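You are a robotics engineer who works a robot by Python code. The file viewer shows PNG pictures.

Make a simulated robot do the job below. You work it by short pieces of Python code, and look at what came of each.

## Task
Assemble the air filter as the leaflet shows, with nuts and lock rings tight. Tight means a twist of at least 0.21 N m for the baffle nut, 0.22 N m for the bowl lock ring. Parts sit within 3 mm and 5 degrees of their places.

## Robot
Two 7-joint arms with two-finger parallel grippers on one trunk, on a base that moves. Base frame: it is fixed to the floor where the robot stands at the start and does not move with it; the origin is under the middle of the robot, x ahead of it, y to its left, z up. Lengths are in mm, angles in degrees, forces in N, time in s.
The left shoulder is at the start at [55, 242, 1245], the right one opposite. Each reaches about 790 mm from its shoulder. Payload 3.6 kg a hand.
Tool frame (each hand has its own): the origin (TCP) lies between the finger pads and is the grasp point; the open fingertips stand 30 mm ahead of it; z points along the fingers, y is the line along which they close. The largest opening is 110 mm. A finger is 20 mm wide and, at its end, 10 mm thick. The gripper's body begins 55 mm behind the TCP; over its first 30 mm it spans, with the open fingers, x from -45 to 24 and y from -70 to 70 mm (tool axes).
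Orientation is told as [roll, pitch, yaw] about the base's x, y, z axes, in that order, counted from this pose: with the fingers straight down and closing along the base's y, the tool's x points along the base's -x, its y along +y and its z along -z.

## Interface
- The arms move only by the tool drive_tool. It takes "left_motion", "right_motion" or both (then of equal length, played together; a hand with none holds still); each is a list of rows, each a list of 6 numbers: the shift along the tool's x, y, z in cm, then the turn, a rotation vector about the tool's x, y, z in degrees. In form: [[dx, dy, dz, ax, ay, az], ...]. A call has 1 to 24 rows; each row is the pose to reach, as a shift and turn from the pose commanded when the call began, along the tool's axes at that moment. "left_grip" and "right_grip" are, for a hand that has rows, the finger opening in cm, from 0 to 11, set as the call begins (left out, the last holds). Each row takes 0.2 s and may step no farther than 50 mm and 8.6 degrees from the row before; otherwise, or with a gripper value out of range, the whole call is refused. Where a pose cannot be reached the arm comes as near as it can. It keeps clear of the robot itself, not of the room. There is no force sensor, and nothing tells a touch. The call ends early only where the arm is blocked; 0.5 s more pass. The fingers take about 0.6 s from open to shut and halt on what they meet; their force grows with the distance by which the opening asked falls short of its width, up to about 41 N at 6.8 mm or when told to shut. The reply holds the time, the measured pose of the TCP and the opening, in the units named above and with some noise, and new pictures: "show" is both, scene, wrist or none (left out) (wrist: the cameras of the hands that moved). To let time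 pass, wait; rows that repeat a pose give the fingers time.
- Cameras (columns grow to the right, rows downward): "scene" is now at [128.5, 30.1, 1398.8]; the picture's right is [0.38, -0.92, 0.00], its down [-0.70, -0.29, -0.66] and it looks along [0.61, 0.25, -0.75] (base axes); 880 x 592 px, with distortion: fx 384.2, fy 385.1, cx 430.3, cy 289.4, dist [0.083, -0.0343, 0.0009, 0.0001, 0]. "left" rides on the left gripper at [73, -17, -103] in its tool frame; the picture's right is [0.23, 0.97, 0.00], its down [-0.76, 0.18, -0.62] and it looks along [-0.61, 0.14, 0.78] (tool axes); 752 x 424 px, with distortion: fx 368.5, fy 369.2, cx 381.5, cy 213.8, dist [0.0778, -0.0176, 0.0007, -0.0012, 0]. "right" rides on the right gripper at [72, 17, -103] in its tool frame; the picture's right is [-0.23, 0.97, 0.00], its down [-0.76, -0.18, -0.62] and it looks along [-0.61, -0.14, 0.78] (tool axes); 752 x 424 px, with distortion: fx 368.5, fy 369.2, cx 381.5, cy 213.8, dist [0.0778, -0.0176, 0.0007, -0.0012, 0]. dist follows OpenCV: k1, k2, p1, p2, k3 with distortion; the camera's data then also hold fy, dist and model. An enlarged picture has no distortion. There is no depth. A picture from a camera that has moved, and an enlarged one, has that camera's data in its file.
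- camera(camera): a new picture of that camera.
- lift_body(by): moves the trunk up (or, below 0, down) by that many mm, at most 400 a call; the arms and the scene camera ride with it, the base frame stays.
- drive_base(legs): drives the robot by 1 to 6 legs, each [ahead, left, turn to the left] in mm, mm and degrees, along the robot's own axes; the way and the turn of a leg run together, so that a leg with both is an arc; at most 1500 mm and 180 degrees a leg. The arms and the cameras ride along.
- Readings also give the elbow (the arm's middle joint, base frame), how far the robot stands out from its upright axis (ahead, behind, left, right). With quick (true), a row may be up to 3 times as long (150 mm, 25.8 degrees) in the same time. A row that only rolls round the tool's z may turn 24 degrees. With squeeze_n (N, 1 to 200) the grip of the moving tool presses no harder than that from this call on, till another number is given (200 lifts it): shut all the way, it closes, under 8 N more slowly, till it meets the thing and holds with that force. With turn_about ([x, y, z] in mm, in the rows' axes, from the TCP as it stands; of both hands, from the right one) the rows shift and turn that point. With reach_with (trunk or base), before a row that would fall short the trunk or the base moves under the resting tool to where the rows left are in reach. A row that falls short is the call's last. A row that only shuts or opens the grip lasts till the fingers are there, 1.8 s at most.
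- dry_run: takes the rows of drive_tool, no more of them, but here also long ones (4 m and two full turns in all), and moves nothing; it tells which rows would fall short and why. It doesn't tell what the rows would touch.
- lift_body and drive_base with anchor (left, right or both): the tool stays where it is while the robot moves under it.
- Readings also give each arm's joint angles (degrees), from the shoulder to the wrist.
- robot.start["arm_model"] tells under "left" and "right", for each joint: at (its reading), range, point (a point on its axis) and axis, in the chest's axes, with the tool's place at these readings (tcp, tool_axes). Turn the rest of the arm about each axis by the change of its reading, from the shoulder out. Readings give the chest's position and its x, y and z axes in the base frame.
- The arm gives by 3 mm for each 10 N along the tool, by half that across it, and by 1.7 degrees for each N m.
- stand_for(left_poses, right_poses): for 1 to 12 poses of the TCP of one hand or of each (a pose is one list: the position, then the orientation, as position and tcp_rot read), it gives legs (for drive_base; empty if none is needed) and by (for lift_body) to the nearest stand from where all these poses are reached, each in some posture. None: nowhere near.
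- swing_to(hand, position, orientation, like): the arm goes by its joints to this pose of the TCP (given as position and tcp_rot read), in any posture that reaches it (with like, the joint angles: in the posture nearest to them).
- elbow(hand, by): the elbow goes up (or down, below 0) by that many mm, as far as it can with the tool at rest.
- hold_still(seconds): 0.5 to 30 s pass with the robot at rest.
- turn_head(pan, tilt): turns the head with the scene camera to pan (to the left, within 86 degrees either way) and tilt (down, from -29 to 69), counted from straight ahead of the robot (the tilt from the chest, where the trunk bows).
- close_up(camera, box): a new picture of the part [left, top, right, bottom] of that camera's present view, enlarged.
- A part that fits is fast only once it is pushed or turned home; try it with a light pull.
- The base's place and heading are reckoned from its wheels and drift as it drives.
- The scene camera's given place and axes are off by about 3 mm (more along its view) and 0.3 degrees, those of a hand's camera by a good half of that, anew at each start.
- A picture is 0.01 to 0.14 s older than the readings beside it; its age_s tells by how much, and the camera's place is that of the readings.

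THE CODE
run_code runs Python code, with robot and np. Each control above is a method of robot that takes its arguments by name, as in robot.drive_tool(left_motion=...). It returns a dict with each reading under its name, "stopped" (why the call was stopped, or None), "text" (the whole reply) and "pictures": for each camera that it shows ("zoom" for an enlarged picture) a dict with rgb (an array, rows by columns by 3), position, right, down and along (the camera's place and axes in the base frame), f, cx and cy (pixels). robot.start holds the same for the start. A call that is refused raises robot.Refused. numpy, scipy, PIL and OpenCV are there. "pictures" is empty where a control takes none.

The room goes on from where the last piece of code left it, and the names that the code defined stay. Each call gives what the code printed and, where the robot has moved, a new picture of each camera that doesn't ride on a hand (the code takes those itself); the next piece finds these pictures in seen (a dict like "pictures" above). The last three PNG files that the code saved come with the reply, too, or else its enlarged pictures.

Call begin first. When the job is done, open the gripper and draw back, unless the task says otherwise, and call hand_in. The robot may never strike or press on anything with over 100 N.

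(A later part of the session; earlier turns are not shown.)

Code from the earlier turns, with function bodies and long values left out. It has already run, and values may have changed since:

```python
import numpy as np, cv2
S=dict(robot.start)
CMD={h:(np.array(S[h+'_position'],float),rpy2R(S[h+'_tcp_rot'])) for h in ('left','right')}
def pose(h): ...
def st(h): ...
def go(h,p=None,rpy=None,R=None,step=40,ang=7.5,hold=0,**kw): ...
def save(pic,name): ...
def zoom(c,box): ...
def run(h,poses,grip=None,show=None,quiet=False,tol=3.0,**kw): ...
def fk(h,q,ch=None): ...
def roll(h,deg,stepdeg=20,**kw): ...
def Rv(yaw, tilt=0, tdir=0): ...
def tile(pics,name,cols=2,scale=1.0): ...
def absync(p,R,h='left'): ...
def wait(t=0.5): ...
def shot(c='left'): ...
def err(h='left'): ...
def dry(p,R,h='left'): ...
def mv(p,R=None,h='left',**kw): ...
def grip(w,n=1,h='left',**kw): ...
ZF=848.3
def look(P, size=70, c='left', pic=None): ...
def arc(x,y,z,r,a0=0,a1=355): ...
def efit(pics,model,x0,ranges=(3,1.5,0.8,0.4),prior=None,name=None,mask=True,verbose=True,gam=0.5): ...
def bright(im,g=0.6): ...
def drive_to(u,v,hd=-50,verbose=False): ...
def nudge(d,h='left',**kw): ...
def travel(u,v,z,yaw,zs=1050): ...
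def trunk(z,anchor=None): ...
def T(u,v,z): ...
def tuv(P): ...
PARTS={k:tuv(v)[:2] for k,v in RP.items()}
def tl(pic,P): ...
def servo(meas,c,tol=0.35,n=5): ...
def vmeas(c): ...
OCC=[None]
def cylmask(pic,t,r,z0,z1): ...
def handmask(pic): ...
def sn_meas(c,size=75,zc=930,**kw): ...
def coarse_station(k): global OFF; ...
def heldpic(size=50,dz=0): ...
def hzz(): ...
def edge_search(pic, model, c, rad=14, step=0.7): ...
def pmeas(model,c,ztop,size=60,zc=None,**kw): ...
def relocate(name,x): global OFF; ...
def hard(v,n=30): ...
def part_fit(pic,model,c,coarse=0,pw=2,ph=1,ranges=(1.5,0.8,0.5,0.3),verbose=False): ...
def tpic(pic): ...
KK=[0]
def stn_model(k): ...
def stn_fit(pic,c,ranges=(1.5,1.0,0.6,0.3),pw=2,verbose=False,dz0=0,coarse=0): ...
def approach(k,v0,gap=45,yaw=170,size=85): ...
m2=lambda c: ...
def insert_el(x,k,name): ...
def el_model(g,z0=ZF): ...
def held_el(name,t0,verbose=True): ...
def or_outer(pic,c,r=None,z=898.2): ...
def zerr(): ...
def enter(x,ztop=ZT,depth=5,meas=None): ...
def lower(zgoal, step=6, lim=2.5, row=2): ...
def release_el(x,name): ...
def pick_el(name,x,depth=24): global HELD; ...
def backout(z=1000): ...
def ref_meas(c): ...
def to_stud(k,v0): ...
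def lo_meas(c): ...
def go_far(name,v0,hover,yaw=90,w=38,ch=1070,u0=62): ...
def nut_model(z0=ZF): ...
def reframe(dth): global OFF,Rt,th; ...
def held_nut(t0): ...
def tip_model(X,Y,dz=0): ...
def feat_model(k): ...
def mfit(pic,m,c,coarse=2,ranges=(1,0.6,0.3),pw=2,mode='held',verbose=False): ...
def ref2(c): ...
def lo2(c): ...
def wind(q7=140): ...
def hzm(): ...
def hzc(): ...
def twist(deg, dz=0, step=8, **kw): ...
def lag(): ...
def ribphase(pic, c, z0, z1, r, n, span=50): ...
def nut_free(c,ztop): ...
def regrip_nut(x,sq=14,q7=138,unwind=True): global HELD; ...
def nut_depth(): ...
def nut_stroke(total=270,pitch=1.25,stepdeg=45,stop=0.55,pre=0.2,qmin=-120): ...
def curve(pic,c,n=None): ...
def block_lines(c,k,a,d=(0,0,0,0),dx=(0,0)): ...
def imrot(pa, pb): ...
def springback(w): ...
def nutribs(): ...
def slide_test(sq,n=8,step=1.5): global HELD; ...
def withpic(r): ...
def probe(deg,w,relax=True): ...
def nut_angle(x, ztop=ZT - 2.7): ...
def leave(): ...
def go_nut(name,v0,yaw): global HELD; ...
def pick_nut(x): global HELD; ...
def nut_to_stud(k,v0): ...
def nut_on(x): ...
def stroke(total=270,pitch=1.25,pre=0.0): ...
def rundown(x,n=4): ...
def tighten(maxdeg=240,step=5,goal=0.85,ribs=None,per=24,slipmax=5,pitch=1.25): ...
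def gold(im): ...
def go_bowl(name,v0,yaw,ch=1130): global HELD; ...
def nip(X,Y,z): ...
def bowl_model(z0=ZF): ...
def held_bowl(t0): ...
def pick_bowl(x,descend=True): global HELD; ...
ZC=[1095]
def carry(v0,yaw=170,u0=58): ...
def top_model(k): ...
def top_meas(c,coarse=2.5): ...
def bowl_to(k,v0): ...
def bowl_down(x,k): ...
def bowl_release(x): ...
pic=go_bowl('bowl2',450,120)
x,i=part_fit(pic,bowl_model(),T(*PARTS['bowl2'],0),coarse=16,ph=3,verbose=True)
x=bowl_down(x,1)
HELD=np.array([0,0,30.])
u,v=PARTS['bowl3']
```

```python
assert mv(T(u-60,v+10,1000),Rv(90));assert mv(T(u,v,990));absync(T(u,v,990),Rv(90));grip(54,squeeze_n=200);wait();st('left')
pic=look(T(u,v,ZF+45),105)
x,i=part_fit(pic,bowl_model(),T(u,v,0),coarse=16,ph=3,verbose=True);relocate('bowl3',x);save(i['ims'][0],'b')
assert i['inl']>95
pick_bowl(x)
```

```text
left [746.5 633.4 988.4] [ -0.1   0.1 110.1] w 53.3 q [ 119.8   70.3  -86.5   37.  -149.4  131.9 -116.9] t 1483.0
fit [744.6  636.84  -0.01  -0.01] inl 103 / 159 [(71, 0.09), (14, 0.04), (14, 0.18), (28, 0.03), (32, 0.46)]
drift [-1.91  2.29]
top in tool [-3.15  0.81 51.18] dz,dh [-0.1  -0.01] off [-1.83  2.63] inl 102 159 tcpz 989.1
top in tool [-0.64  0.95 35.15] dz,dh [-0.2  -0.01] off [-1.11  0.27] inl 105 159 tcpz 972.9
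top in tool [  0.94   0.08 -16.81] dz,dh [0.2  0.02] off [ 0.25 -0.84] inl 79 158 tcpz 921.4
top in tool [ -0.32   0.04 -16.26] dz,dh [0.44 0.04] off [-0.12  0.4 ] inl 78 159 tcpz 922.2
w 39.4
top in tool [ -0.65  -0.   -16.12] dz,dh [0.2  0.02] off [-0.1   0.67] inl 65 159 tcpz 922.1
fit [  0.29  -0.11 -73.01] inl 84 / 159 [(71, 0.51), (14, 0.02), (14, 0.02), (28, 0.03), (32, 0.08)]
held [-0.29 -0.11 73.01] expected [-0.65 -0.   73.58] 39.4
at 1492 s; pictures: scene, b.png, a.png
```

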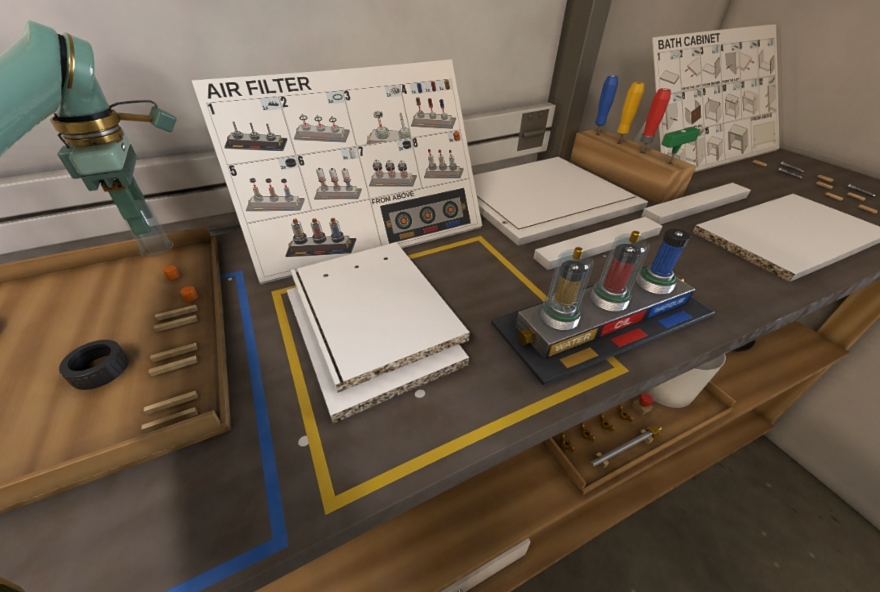

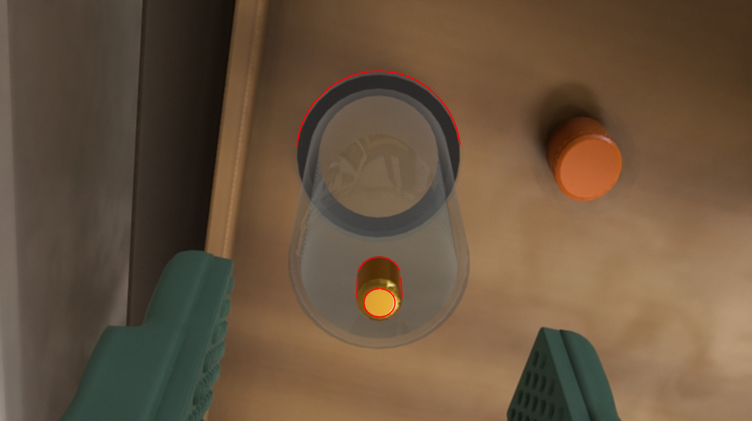

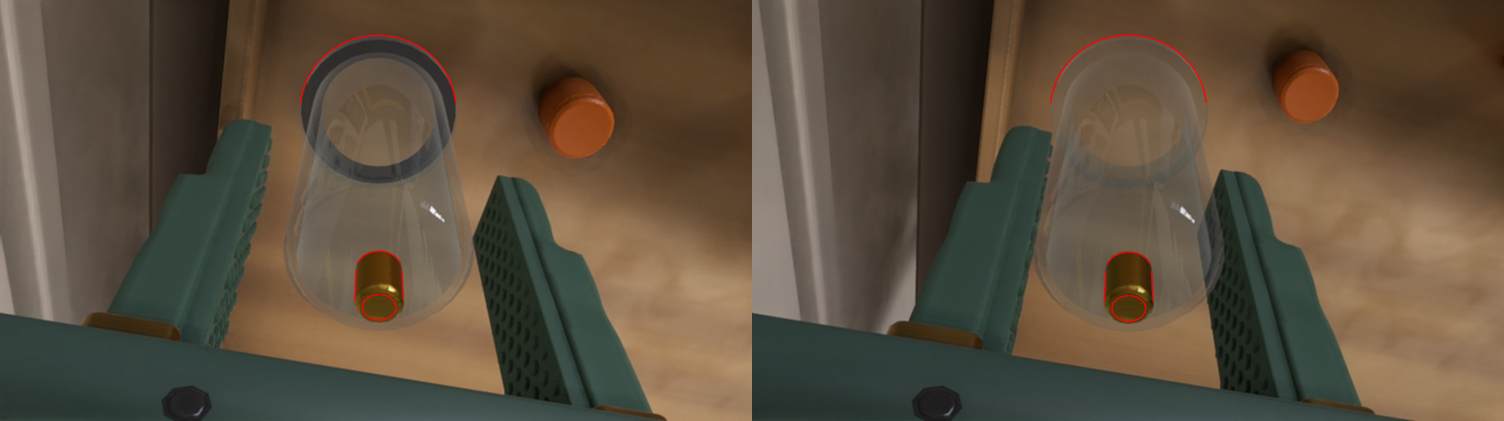

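```python
p=CMD['left'][0];assert mv(np.r_[p[:2],980],step=20);assert mv(T(740,370,1020),Rv(120));trunk(1180)
x=bowl_to(2,-100)
x=bowl_down(x,2)
```

```text
base [  65.37 -103.55    0.  ] -49.4 [475.0, 320.0, 582.0, 574.0]
drift [1.16 2.81] OFF [  5.27 -12.86   0.  ]
top off [-0.51  3.59] hz 987.9 dz 0.0 inl 111 159 [0.09, 0.17, 0.14, 0.03] err [ 0.48 -1.05 -0.57]
top off [ 1.21 -1.06] hz 969.5 dz -0.1 inl 108 162 [0.12, 0.08, 0.12, 0.07] err [-1.71  0.25 -1.06]
top off [ 1.21 -1.06] hz 969.5 dz -0.1 inl 106 158 [0.12, 0.09, 0.12, 0.06] err [-1.71  0.25 -1.06]
top off [-0.52  0.92] hz 950.2 dz 0.1 inl 112 163 [0.07, 0.23, 0.13, 0.09] err [ 0.59 -1.78  0.3 ]
top off [ 0.05 -0.08] hz 907.6 dz -0.2 inl 102 156 [0.09, 0.19, 0.21, 0.08] err [-0.3  -0.72 -0.4 ]
True 899.3 897.5
top off [-0.12 -0.72] hz 899.2 dz 0.0 inl 85 156 [0.11, 0.3, 0.2, 0.03] err [-0.3  -0.52  0.9 ]
at 1523 s; pictures: scene, a.png
```

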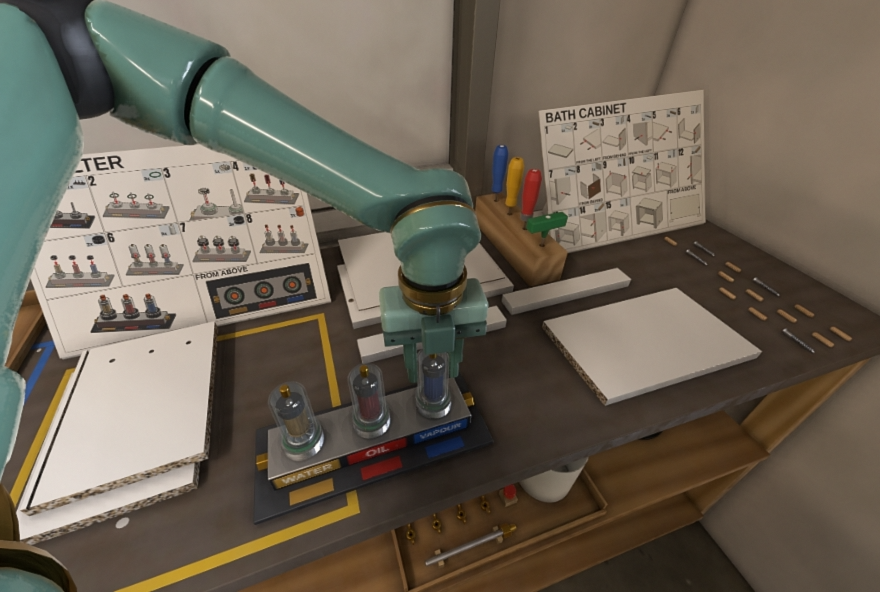

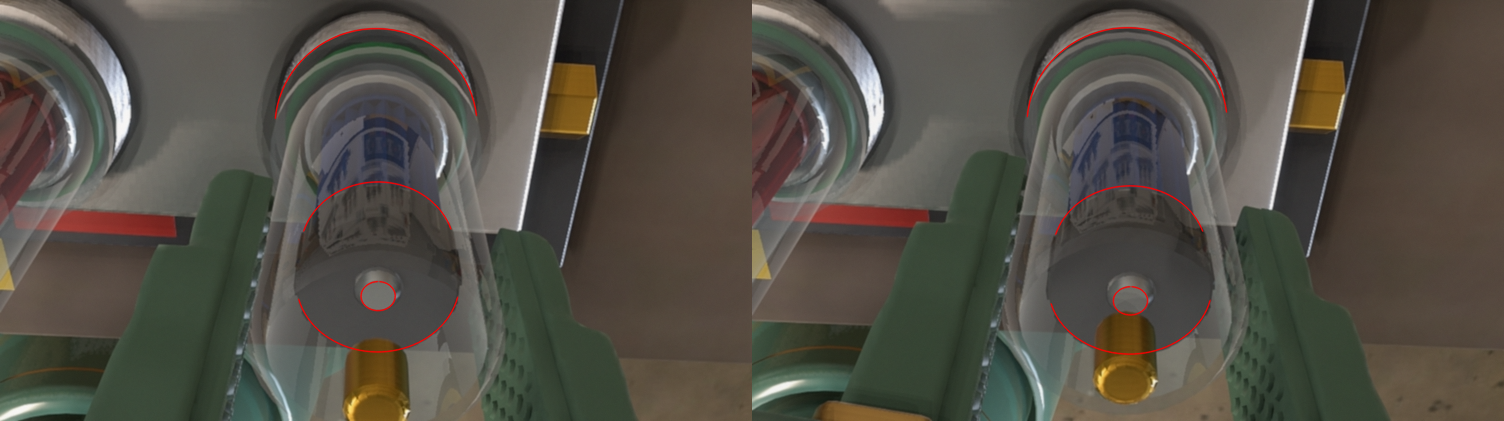

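```python
import inspect
out=[]
for n,v in list(globals().items()):
    if inspect.isfunction(v):
        try: out.append(n+str(inspect.signature(v)))
        except Exception as e: out.append(n)
print('; '.join(out))
print(x, CMD, HELD, OCC, KK, ZC)
print(PARTS)
```

```text
rpy2R(r); R2rpy(R); upd(r); pose(h); sync(h=None); rel(h, p, R); path(pa, Ra, pb, Rb, step=40, ang=7.5, nmin=1); st(h); run(h, poses, grip=None, show=None, quiet=False, tol=3.0, **kw); go(h, p=None, rpy=None, R=None, step=40, ang=7.5, hold=0, **kw); save(pic, name); cam(c); zoom(c, box); Kd(pic); Rc(pic); ray(pic, uv); onz(pic, uv, z); proj(pic, P); tri(obs); tuv(P); fkc(h, q); chest(); fk(h, q, ch=None); least_squares(fun, x0, jac='2-point', bounds=(-inf, inf), method='trf', ftol=1e-08, xtol=1e-08, gtol=1e-08, x_scale=None, loss='linear', f_scale=1.0, diff_step=None, tr_solver=None, tr_options=None, jac_sparsity=None, max_nfev=None, verbose=0, args=(), kwargs=None, callback=None, workers=None); jac(h, q, ch=None); ik(h, p, R, q0, ch=None, it=80, center=0.3); ikall(h, p, R, ch=None, n=16); m(x); T(u, v, z); drive_to(u, v, hd=-50, verbose=False); roll(h, deg, stepdeg=20, **kw); settle(h='left'); Rv(yaw, tilt=0, tdir=0); goto(p, R=None, h='left', tol=0.4, **kw); shot(c='left'); tile(pics, name, cols=2, scale=1.0); off(pic, x, z=None); raw(row, n=1); greenw(rgb); ringfit(pic, c, z, r0=21.5, show=False); camonly(pic); absync(p, R, h='left'); wait(t=0.5); err(h='left'); dry(p, R, h='left'); mv(p, R=None, h='left', **kw); toolest(p, MT=array([  72.8,  -17. , -103. ]), MR=array([[ 0.23, -0.76, -0.61],
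       [ 0.97,  0.18,  0.14],
       [ 0.  , -0.62,  0.78]])); nrm(pic, uv); resid(x, ret=False); setcam(pic, p, R); intool(pic); W(pic); wzoom(box, c='left'); grip(w, n=1, h='left', **kw); draw(pic, polys, name=None, col=(255, 0, 0), pts=None); fingerlines(w); look(P, size=70, c='left', pic=None); crop(im, pic, P, half=210); gaussian_filter1d(input, sigma, axis=-1, order=0, output=None, mode='reflect', cval=0.0, truncate=4.0, *, radius=None); handmask(pic); curve(pic, c, n=None); arc(x, y, z, r, a0=0, a1=355); flank(x, y, z0, z1, r); efit(pics, model, x0, ranges=(3, 1.5, 0.8, 0.4), prior=None, name=None, mask=True, verbose=True, gam=0.5); bright(im, g=0.6); pfit(items, x0); shifted(pic, d); stmodel(X, Y, dz=0); stud_fit(pic, c, ranges=(2.5, 1.2, 0.6, 0.3), name=None, zlo=None, verbose=False, pw=0.3); nudge(d, h='left', **kw); meas(); oring(pic, c, z, fixz=False); blob(pic, c, z, wfun, rad=35); oring_find(pic, c, z, **kw); travel(u, v, z, yaw, zs=1050); chest_at(z, base=None); trunk(z, anchor=None); tl(pic, P); or_meas(c, z); carry(v0, yaw=170, u0=58); heldoff(pic, x); st_meas(c, size=95, zc=925, **kw); servo(meas, c, tol=0.35, n=5); pick_oring(name, yaw, hover=940, zs=1050); atdepth(t, z); place_oring(k, v0=40); backout(z=1000); _hm(pic); ortho(pic, c, z, half=50, sc=7); drawfing(im, yaw, w, half=50, sc=7, d=(0, 0), col=(255, 0, 0)); vane_fit(pic, c, ranges=(2, 1, 0.5, 0.3), z=856.4, pw=2); vmeas(c); cylmask(pic, t, r, z0, z1); stn_fit(pic, c, ranges=(1.5, 1.0, 0.6, 0.3), pw=2, verbose=False, dz0=0, coarse=0); sn_meas(c, size=75, zc=930, **kw); coarse_station(k); heldpic(size=50, dz=0); hzz(); edge_search(pic, model, c, rad=14, step=0.7); el_model(g, z0=848.3); part_fit(pic, model, c, coarse=0, pw=2, ph=1, ranges=(1.5, 0.8, 0.5, 0.3), verbose=False); pmeas(model, c, ztop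, size=60, zc=None, **kw); relocate(name, x); pick_el(name, x, depth=24); hard(v, n=30); tpic(pic); held_el(name, t0, verbose=True); stn_model(k); approach(k, v0, gap=45, yaw=170, size=85); m2(c); insert_el(x, k, name); or_outer(pic, c, r=None, z=898.2); ref_meas(c); lo_meas(c); zerr(); enter(x, ztop=np.float64(966.4706256880227), depth=5, meas=None); lower(zgoal, step=6, lim=2.5, row=2); release_el(x, name); go_far(name, v0, hover, yaw=90, w=38, ch=1070, u0=62); to_stud(k, v0); nut_model(z0=848.3); reframe(dth); pick_nut(x); held_nut(t0); tip_model(X, Y, dz=0); feat_model(k); mfit(pic, m, c, coarse=2, ranges=(1, 0.6, 0.3), pw=2, mode='held', verbose=False); ref2(c); lo2(c); wind(q7=140); nut_to_stud(k, v0); hzm(); hzc(); twist(deg, dz=0, step=8, **kw); lag(); nut_depth(); ribphase(pic, c, z0, z1, r, n, span=50); nut_free(c, ztop); regrip_nut(x, sq=14, q7=138, unwind=True); nut_stroke(total=270, pitch=1.25, stepdeg=45, stop=0.55, pre=0.2, qmin=-120); _curve(pic, c, n=None); block_lines(c, k, a, d=(0, 0, 0, 0), dx=(0, 0)); imrot(pa, pb); tighten(maxdeg=240, step=5, goal=0.85, ribs=None, per=24, slipmax=5, pitch=1.25); springback(w); nutribs(); slide_test(sq, n=8, step=1.5); withpic(r); probe(deg, w, relax=True); nut_angle(x, ztop=np.float64(963.7706256880226)); leave(); go_nut(name, v0, yaw); nut_on(x); stroke(total=270, pitch=1.25, pre=0.0); rundown(x, n=4); gold(im); bowl_model(z0=848.3); go_bowl(name, v0, yaw, ch=1130); nip(X, Y, z); held_bowl(t0); pick_bowl(x, descend=True); top_model(k); top_meas(c, coarse=2.5); bowl_to(k, v0); bowl_down(x, k); bowl_release(x)
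[ 575.54 -131.43    0.02] {'left': (array([ 575.7 , -130.08,  970.8 ]), array([[ 0.98,  0.18,  0.  ],
       [ 0.18, -0.98,  0.  ],
       [ 0.  ,  0.  , -1.  ]])), 'right': (array([ 290.7, -519.2, 1101.4]), array([[-0.92, -0.35, -0.16],
       [-0.37,  0.93,  0.08],
       [ 0.12,  0.14, -0.98]]))} [-0.47 -0.06 73.3 ] [[(24.5, np.float64(67.01471447368549), np.float64(74.01471447368549)), (20.5, np.float64(-16.685285526314516), np.float64(73.01471447368549))]] [2] [1095]
{'red': array([916.16, 543.57]), 'blue': array([840.84, 442.7 ]), 'yel': array([615.95, 538.52]), 'or1': array([597.9 , 435.31]), 'or2': array([684.45, 512.36]), 'or3': array([921.2 , 466.64]), 'bowl1': array([771.45, 487.69]), 'bowl2': array([797.04, 375.47]), 'bowl3': array([921.18, 354.08]), 'ring1': array([693.43, 412.98]), 'ring2': array([713.69, 605.58]), 'ring3': array([830.19, 574.76]), 'cap1': array([570.49, 625.82]), 'cap2': array([797.48, 315.  ]), 'cap3': array([868.9 , 338.64]), 'vane': array([711.02, 306.47]), 'nut1': array([594.61, 370.06]), 'nut2': array([623.35, 490.59]), 'nut3': array([650.53, 594.8 ]), 's1': array([ 491.98, -138.63]), 's2': array([ 492.78, -223.14]), 's3': array([ 492.01, -308.66])}
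at 1523 s; pictures: none, as the robot has not moved
```

```python
bowl_release(x)
st('left')
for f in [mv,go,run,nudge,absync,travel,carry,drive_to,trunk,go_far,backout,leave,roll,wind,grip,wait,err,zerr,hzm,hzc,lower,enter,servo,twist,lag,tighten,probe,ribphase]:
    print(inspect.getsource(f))
```

```text
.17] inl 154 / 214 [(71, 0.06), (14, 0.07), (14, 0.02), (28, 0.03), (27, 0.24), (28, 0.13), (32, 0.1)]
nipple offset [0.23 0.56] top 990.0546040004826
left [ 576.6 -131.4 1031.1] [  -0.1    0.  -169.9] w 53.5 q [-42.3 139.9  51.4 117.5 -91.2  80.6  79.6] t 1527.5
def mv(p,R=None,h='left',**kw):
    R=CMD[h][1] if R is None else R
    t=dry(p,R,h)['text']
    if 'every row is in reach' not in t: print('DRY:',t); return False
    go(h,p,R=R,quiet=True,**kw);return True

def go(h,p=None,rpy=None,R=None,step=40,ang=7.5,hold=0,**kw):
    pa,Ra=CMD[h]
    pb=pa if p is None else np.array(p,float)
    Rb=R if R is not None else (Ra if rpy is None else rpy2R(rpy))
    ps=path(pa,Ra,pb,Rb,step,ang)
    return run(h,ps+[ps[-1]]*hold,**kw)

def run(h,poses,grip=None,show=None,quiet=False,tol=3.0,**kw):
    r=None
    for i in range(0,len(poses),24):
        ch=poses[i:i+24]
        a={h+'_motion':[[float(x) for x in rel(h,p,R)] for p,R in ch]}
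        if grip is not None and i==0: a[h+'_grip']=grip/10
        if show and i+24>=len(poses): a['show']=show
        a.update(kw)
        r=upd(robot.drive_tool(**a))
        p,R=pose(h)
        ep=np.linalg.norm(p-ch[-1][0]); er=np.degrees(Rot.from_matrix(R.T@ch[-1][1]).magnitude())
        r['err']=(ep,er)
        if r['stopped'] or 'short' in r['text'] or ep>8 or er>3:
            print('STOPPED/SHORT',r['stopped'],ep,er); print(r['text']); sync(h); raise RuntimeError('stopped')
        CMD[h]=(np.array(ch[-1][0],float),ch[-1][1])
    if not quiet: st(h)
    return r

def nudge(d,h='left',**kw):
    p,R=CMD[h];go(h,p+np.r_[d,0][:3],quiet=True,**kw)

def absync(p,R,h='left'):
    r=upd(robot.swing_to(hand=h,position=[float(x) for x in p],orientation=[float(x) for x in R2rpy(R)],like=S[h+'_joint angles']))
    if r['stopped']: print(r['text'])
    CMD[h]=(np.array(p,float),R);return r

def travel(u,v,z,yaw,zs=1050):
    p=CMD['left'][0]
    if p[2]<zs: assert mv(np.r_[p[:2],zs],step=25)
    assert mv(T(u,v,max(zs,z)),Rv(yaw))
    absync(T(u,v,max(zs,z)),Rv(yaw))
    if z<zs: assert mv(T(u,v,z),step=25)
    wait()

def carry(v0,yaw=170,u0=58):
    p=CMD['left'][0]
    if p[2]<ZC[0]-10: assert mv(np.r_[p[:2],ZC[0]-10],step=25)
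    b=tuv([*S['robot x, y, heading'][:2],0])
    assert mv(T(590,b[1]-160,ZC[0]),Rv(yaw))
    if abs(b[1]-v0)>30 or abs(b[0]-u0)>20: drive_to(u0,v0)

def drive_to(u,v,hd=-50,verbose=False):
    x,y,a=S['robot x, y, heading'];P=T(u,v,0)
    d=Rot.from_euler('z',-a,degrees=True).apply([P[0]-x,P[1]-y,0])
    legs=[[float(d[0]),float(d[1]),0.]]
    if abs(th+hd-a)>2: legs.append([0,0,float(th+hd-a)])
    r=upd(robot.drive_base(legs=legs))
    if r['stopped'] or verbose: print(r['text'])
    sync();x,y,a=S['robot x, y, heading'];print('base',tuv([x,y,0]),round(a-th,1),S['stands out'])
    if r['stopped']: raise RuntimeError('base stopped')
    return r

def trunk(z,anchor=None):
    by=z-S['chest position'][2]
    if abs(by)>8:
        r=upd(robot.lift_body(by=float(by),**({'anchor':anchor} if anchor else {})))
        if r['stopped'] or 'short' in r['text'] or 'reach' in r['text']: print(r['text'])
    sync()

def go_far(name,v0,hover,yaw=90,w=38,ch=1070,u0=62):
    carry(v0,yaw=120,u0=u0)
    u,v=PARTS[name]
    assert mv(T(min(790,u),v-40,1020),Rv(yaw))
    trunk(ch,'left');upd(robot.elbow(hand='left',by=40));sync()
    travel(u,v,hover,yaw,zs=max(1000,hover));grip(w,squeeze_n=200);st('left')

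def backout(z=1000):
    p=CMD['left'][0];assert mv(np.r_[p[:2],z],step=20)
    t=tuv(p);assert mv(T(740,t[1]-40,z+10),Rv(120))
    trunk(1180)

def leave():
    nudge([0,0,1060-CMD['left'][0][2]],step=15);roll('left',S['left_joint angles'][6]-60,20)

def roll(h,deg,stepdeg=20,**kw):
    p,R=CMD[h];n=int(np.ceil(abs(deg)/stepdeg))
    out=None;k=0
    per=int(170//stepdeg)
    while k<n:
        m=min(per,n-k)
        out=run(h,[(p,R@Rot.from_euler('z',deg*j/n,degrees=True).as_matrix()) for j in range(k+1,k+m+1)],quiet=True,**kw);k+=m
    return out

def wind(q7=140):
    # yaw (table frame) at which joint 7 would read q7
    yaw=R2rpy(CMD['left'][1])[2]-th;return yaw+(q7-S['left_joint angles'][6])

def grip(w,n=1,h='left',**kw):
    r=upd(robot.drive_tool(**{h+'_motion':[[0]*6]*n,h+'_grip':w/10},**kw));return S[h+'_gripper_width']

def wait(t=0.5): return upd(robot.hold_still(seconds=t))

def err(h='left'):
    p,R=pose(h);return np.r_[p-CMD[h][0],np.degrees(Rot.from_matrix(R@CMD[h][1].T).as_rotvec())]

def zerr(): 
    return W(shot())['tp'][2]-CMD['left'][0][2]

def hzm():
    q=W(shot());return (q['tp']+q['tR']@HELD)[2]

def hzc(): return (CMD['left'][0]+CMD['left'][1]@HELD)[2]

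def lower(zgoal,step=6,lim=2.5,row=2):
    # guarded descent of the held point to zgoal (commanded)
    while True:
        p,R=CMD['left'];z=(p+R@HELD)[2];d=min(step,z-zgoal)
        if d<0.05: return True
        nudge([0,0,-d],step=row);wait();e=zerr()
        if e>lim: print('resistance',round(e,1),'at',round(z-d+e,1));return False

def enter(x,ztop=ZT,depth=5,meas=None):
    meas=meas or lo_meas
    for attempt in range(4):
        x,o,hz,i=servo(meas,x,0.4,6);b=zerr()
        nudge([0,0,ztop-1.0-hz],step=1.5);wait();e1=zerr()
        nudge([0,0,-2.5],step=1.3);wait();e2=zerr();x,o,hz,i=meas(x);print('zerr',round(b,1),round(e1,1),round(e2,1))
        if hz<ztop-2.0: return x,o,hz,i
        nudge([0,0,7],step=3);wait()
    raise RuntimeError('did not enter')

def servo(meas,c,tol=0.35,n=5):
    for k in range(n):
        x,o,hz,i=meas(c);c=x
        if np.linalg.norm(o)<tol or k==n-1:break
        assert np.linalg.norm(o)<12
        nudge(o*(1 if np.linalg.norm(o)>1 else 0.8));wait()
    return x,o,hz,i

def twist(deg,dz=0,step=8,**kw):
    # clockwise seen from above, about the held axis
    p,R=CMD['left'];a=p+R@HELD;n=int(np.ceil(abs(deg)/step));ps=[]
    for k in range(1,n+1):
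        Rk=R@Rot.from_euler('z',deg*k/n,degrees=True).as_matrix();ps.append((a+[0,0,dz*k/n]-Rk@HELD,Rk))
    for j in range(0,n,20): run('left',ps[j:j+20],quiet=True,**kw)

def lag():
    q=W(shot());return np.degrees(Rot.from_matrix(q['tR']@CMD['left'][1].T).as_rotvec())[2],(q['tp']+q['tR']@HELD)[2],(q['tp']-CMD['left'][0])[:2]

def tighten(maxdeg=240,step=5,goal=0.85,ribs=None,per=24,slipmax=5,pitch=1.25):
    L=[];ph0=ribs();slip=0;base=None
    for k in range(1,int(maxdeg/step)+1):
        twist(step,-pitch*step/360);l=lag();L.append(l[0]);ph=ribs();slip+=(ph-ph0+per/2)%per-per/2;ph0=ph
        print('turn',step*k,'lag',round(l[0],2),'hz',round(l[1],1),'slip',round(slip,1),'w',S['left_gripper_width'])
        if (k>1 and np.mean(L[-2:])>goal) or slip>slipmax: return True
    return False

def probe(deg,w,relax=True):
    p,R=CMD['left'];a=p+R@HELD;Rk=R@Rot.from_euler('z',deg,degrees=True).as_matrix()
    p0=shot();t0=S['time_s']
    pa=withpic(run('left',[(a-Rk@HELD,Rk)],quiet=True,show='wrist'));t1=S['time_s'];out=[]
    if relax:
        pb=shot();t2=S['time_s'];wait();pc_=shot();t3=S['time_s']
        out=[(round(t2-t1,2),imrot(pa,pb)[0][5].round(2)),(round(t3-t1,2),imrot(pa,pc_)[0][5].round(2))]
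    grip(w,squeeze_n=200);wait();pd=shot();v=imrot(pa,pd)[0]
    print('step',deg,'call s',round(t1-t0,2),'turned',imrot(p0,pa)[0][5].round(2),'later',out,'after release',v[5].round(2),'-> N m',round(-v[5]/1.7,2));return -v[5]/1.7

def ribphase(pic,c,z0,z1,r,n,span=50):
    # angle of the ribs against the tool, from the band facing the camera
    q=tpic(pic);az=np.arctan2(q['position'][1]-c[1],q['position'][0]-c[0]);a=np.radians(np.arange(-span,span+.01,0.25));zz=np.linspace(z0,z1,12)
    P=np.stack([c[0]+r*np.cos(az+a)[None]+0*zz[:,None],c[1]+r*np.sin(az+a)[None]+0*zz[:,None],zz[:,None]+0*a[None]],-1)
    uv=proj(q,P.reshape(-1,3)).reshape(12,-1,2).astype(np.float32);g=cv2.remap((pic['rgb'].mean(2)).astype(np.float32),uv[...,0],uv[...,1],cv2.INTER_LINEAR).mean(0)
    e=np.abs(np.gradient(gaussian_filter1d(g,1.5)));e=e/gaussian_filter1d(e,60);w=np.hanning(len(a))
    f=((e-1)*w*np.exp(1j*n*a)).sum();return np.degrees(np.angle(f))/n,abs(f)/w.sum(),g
at 1527 s; pictures: scene, a.png
```

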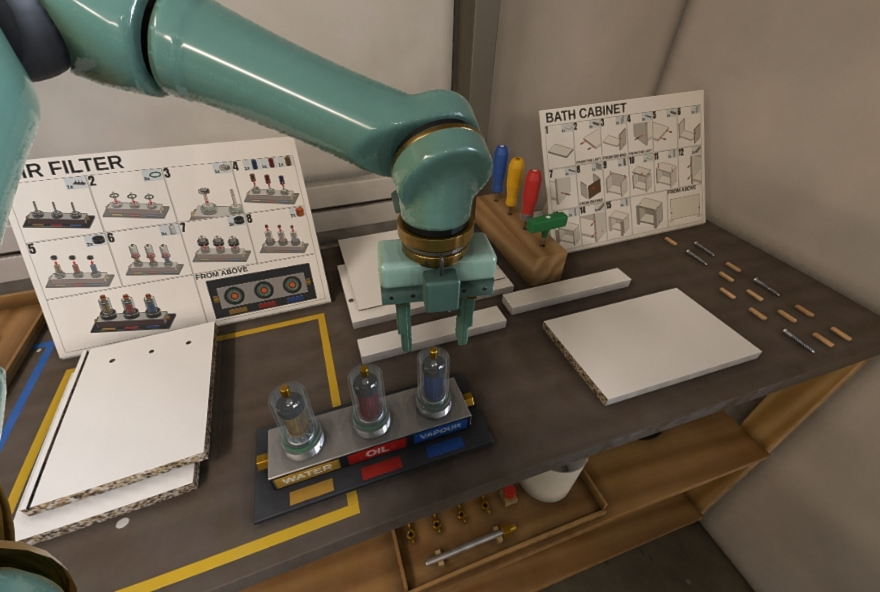

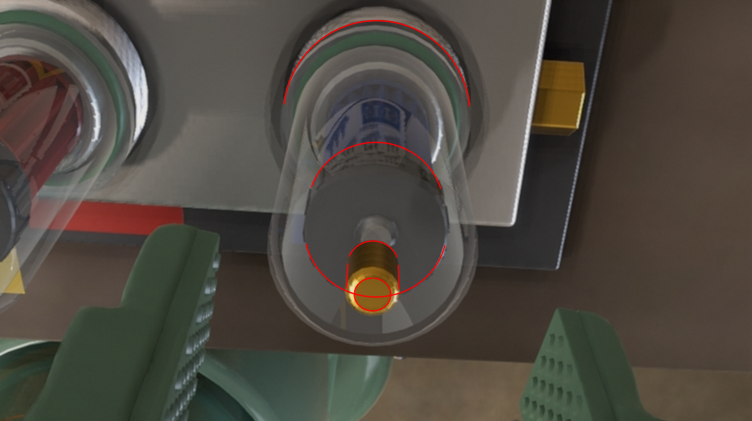

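```python
a=zoom('scene',[170,190,320,290]);b=zoom('scene',[70,260,200,350]);c=zoom('scene',[195,255,325,335])
save(a,'a');save(b,'b');save(c,'c')
```

```text
at 1527 s; pictures: a.png, b.png, c.png
```

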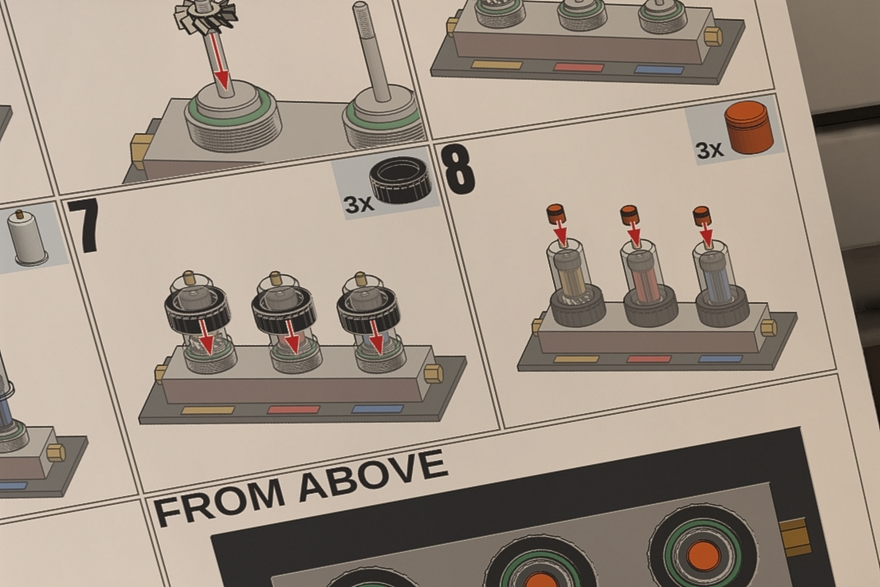

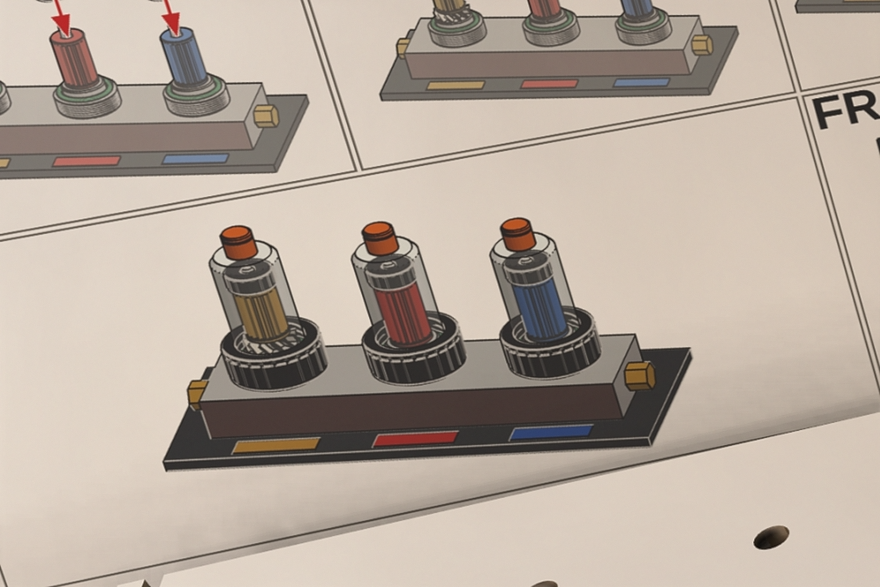

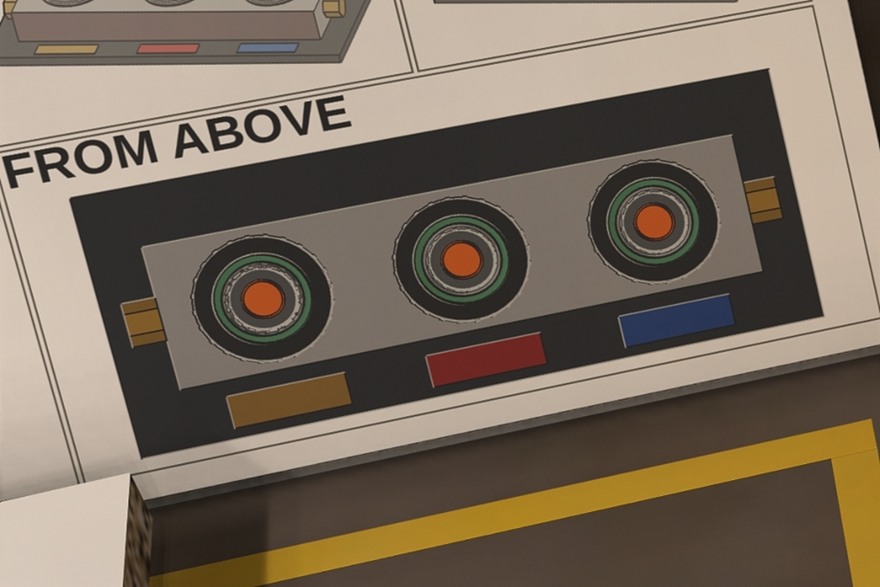

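```python
HELD=np.array([0,0,30.]);OCC[0]=None
leave();carry(553)
travel(*PARTS['ring1'],945,150,zs=1050);grip(74,squeeze_n=200);wait()
pic=look(T(*PARTS['ring1'],ZF+15),100);save(bright(pic['rgb']),'a');save(shot(),'b');st('left')
```

```text
base [ 60.74 552.86   0.  ] -49.4 [529.0, 317.0, 547.0, 573.0]
left [511.9 613.3 945.4] [  0.    0.2 170.2] w 73.6 q [-50.1 129.5  35.4  89.9 -88.6  72.9  23.7] t 1540.7
at 1541 s; pictures: scene, a.png, b.png
```

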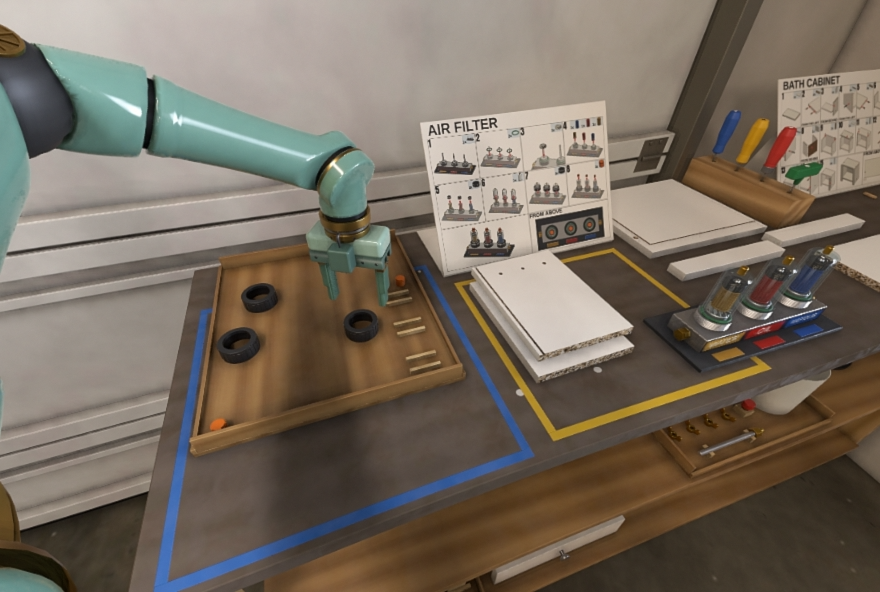

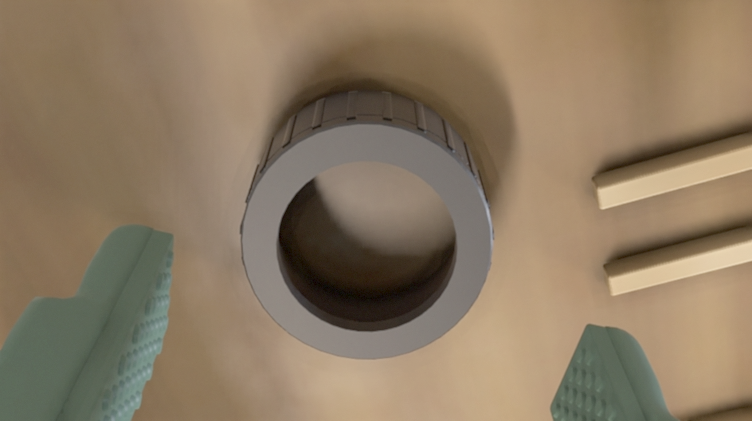

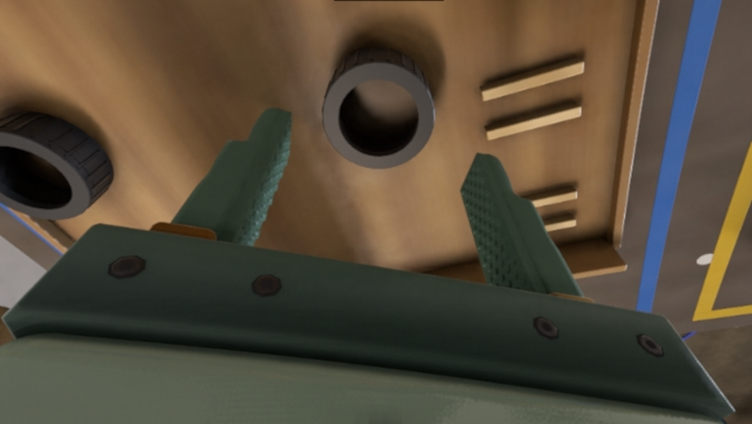

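```python
RH=24.4;RO=28.5;RI=20.4
def ring_model(z0=ZF): return lambda X,Y,dz=0,dh=0: arc(X,Y,z0+RH+dz+dh,RI)+arc(X,Y,z0+RH+dz+dh,RO,-85,85)+arc(X,Y,z0+RH+dz+dh,RO,95,265)
c=T(*PARTS['ring1'],0)
x,o,hz,i=pmeas(ring_model(),c,ZF+RH,size=85,zc=ZF+15,coarse=14,pw=0.5,ph=3);pA=i['pic'];im1=i['ims'][0]
nudge(np.r_[o,ZF+RH+6-hz],step=10);wait()
x,o,hz,i=pmeas(ring_model(),x,ZF+RH,size=75,zc=ZF+15,coarse=4,pw=0.5,ph=3);pB=i['pic']
m=lambda v: arc(v[0],v[1],v[2],v[3])+arc(v[0],v[1],v[2],v[4],-85,85)+arc(v[0],v[1],v[2],v[4],95,265)+arc(v[0],v[1],v[2]-v[5],v[3],120,240)
xx,ii=efit([pA,pB],m,[x[0],x[1],ZF+RH,RI,RO,4.7],ranges=(1,0.6,0.3));
save(bright(ii['ims'][0]),'a');save(bright(ii['ims'][1]),'b');save(bright(pB['rgb'],0.5),'c')
```

```text
top in tool [-5.65 -0.7  73.06] dz,dh [0.24 0.01] off [-5.33  1.63] inl 84 139 tcpz 946.0
top in tool [ 0.28 -0.53 35.28] dz,dh [0.96 0.02] off [0.38 0.48] inl 99 139 tcpz 909.0
fit [505.11 616.17 868.92  21.19  29.17   5.1 ] inl 237 / 326 [(71, 0.11), (34, 0.26), (34, 0.05), (24, 0.08), (71, 0.07), (34, 0.08), (34, 0.07), (24, 0.04)]
at 1543 s; pictures: scene, a.png, b.png, c.png
```

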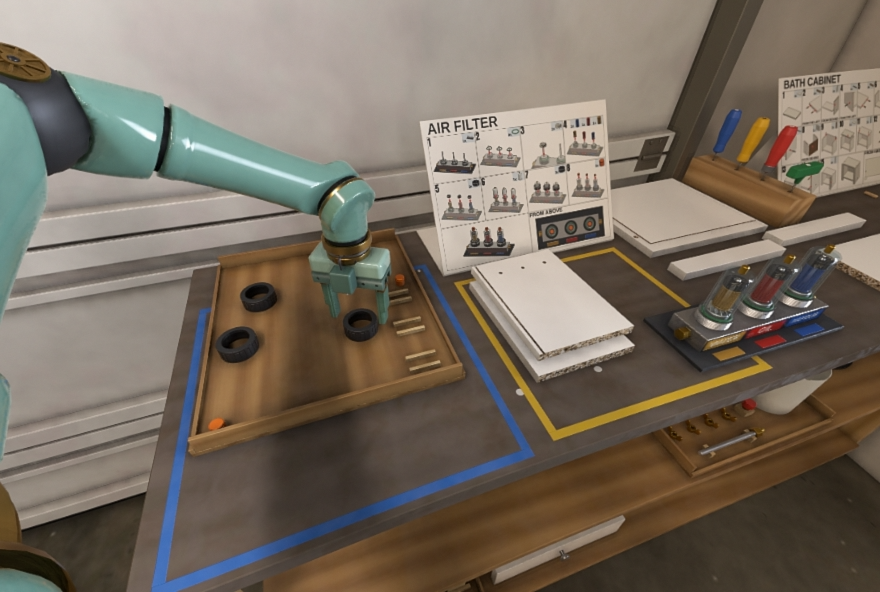

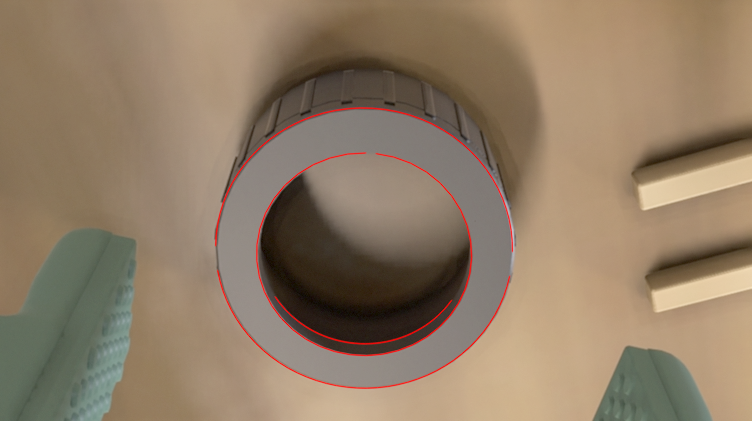

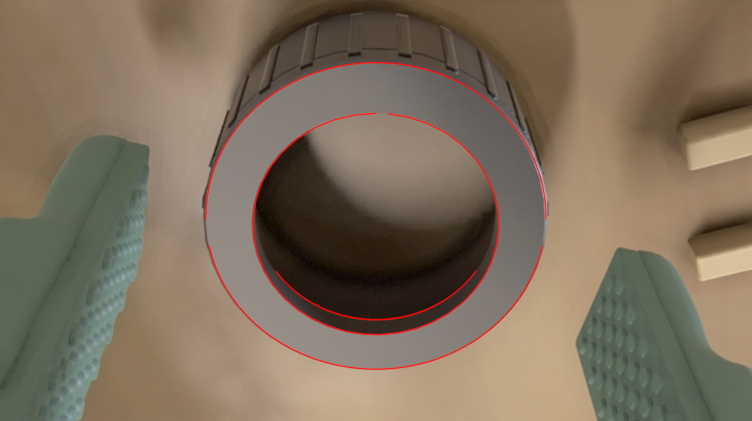

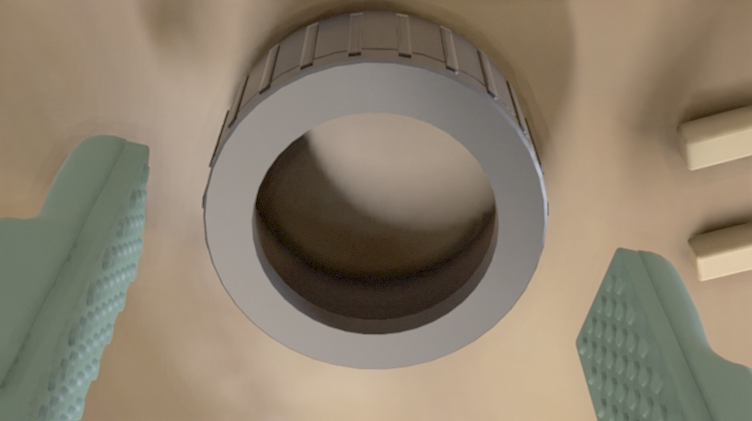

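```python
P=[pB]
for d in (70,-140):
    roll('left',d,20);wait();P.append(look(np.r_[x[:2],ZF+15],75))
roll('left',70,20);wait()
m=lambda v: arc(v[0],v[1],v[2],v[3])+arc(v[0],v[1],v[2],v[4],-85,85)+arc(v[0],v[1],v[2],v[4],95,265)+arc(v[0],v[1],v[2]-v[5],v[3],120,240)+arc(v[0],v[1],v[6],v[4],-50,50)
xx,ii=efit(P,m,[x[0],x[1],ZF+RH,RI,RO,4.7,ZF],ranges=(2,1,0.6,0.3));
tile([bright(k) for k in ii['ims']]+[bright(P[1]['rgb'],0.45)],'a');print(xx[2]-ZF,xx[6]-ZF)
for p_ in P:
    print([ (n,np.round(ribphase(p_,np.array([-tl(p_,np.r_[xx[:2],xx[2]])[0],tl(p_,np.r_[xx[:2],xx[2]])[1]]),-tl(p_,np.r_[xx[:2],xx[2]])[2]-16,-tl(p_,np.r_[xx[:2],xx[2]])[2]-6,xx[4]+0.3,n)[1],2)) for n in (20,22,23,24,25,26,28)])
```

```text
fit [507.37 615.86 872.93  20.25  28.75   3.56 848.44] inl 157 / 512 [(71, 0.29), (34, 0.22), (34, 0.24), (24, 0.35), (20, 0.23), (58, 0.44), (34, 0.25), (23, 0.35), (22, 0.21), (20, 0.22), (60, 0.35), (34, 0.26), (34, 0.35), (24, 0.24), (20, 0.22)]
24.62675959585647 0.13921721413316845
[(20, np.float64(0.04)), (22, np.float64(0.29)), (23, np.float64(0.39)), (24, np.float64(0.44)), (25, np.float64(0.42)), (26, np.float64(0.35)), (28, np.float64(0.1))]
[(20, np.float64(0.09)), (22, np.float64(0.33)), (23, np.float64(0.43)), (24, np.float64(0.49)), (25, np.float64(0.49)), (26, np.float64(0.45)), (28, np.float64(0.28))]
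[(20, np.float64(0.07)), (22, np.float64(0.32)), (23, np.float64(0.42)), (24, np.float64(0.48)), (25, np.float64(0.48)), (26, np.float64(0.41)), (28, np.float64(0.17))]
at 1549 s; pictures: scene, a.png
```

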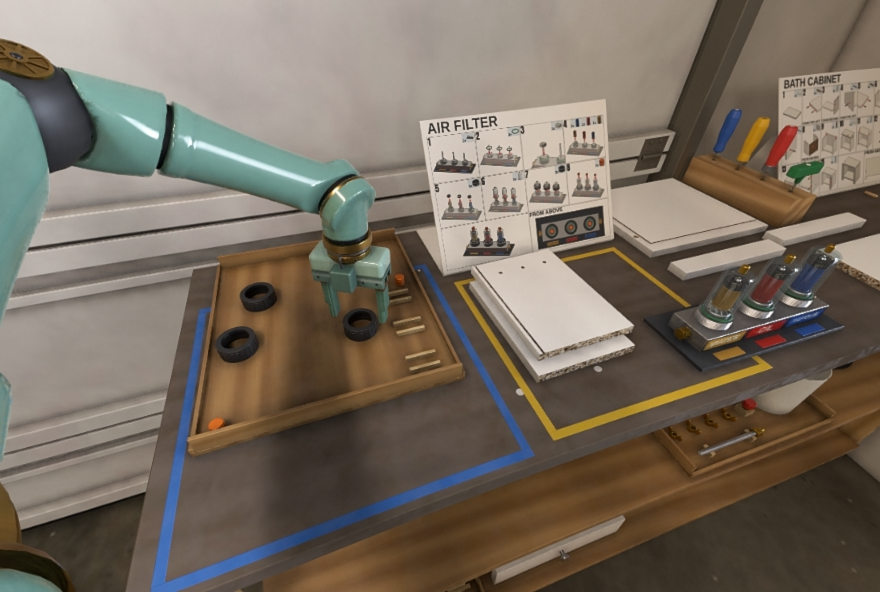

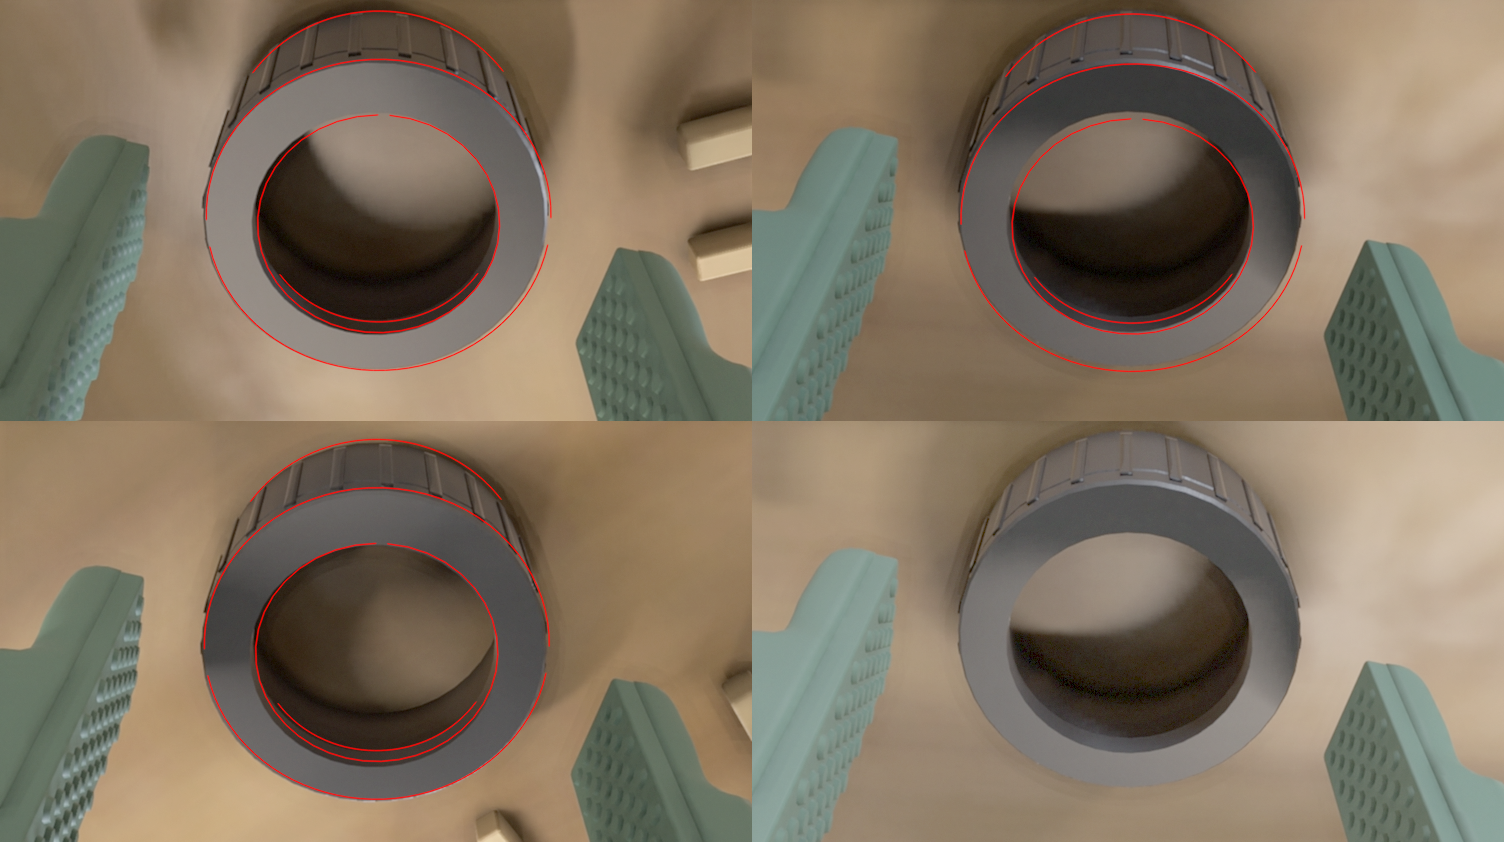

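```python
for p_ in P:
    m=lambda v: arc(v[0],v[1],872.9,v[2])+arc(v[0],v[1],872.9,v[3],-85,85)+arc(v[0],v[1],872.9,v[4],95,265)+arc(v[0],v[1],872.9-v[5],v[2],120,240)+arc(v[0],v[1],v[6],v[4],-50,50)
    v,ii=efit([p_],m,[xx[0],xx[1],20.6,28.3,28.4,4.8,ZF],ranges=(1.2,0.6,0.3));print(tl(p_,np.r_[v[:2],872.9]))
```

```text
fit [507.3  616.42  20.63  28.25  28.58   4.85 848.  ] inl 171 / 183 [(71, 0.02), (34, 0.02), (34, 0.05), (24, 0.02), (20, 0.07)]
[-0.24 -0.45 36.06]
fit [508.21 615.36  20.55  28.07  28.44   4.92 848.1 ] inl 160 / 183 [(71, 0.02), (34, 0.05), (34, 0.07), (24, 0.02), (20, 0.08)]
[-0.71  0.67 35.36]
fit [506.71 615.28  20.73  29.06  28.43   4.96 846.24] inl 154 / 183 [(71, 0.02), (34, 0.1), (34, 0.09), (24, 0.01), (20, 0.09)]
[-0.55  0.24 36.43]
at 1549 s; pictures: none, as the robot has not moved
```

```python
RH=24.7;RI=20.6;RO=28.45
def ringtop(X,Y,z): return arc(X,Y,z,RI)+arc(X,Y,z,RO,95,265)+arc(X,Y,z-4.9,RI,120,240)
def ring_model(z0=ZF): return lambda X,Y,dz=0,dh=0: ringtop(X,Y,z0+RH+dz+dh)
def held_ring(t0):
    # t0: top centre in the tool frame
    p,R=pose('left');pic=look(p+R@np.array([0,0,t0[2]+5]),75);q=tpic(pic)
    x,i=efit([q],lambda x:ringtop(*x),[-t0[0],t0[1],-t0[2]],ranges=(1.2,0.6,0.3));return np.array([-x[0],x[1],-x[2]]),i
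def pick_ring(x,depth=7,sq=12):
    global HELD
    HELD=np.array([0,0,30.]);zt=ZF+RH
    meas=lambda c:pmeas(ring_model(),c,zt,size=75,zc=ZF+17,ph=5,pw=0.3,ranges=(1,0.5,0.3),coarse=3)
    x,o,hz,i=meas(x);assert i['inl']>80;nudge(o);nudge([0,0,zt-depth-hz],step=6);wait()
    x,o,hz,i=servo(meas,x,0.5,4);im1=i['ims'][0]
    if abs(hz-(zt-depth))>0.6: nudge([0,0,zt-depth-hz]);wait()
    print('w',grip(0,squeeze_n=sq));wait()
    x,o,hz,i=meas(x);t0=i['t']
    nudge([0,0,25],step=6);wait()
    t,i=held_ring(t0);print('held top',t,'expected',t0,S['left_gripper_width']);HELD=t+[0,0,RH]
    tile([im1,i['ims'][0]],'a')
pick_ring(x)
```

```text
top in tool [-1.34  0.03 36.09] dz,dh [-0.34 -0.  ] off [-1.34  0.21] inl 117 129 tcpz 908.8
top in tool [-0.02 -1.07 22.98] dz,dh [-0.14 -0.  ] off [0.17 1.03] inl 119 129 tcpz 895.8
top in tool [ 0.7  -0.38 22.51] dz,dh [-0.53 -0.  ] off [0.76 0.22] inl 119 129 tcpz 895.0
top in tool [-0.4   0.18 22.85] dz,dh [-0.14 -0.  ] off [-0.41 -0.14] inl 121 129 tcpz 895.7
w 56.9
top in tool [-0.67 -0.07 23.16] dz,dh [-0.26 -0.  ] off [-0.62  0.19] inl 114 123 tcpz 895.9
fit [  0.8   -0.06 -23.42] inl 111 / 123 [(71, 0.03), (28, 0.06), (24, 0.02)]
held top [-0.8  -0.06 23.42] expected [-0.67 -0.07 23.16] 56.9
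at 1556 s; pictures: scene, a.png
```

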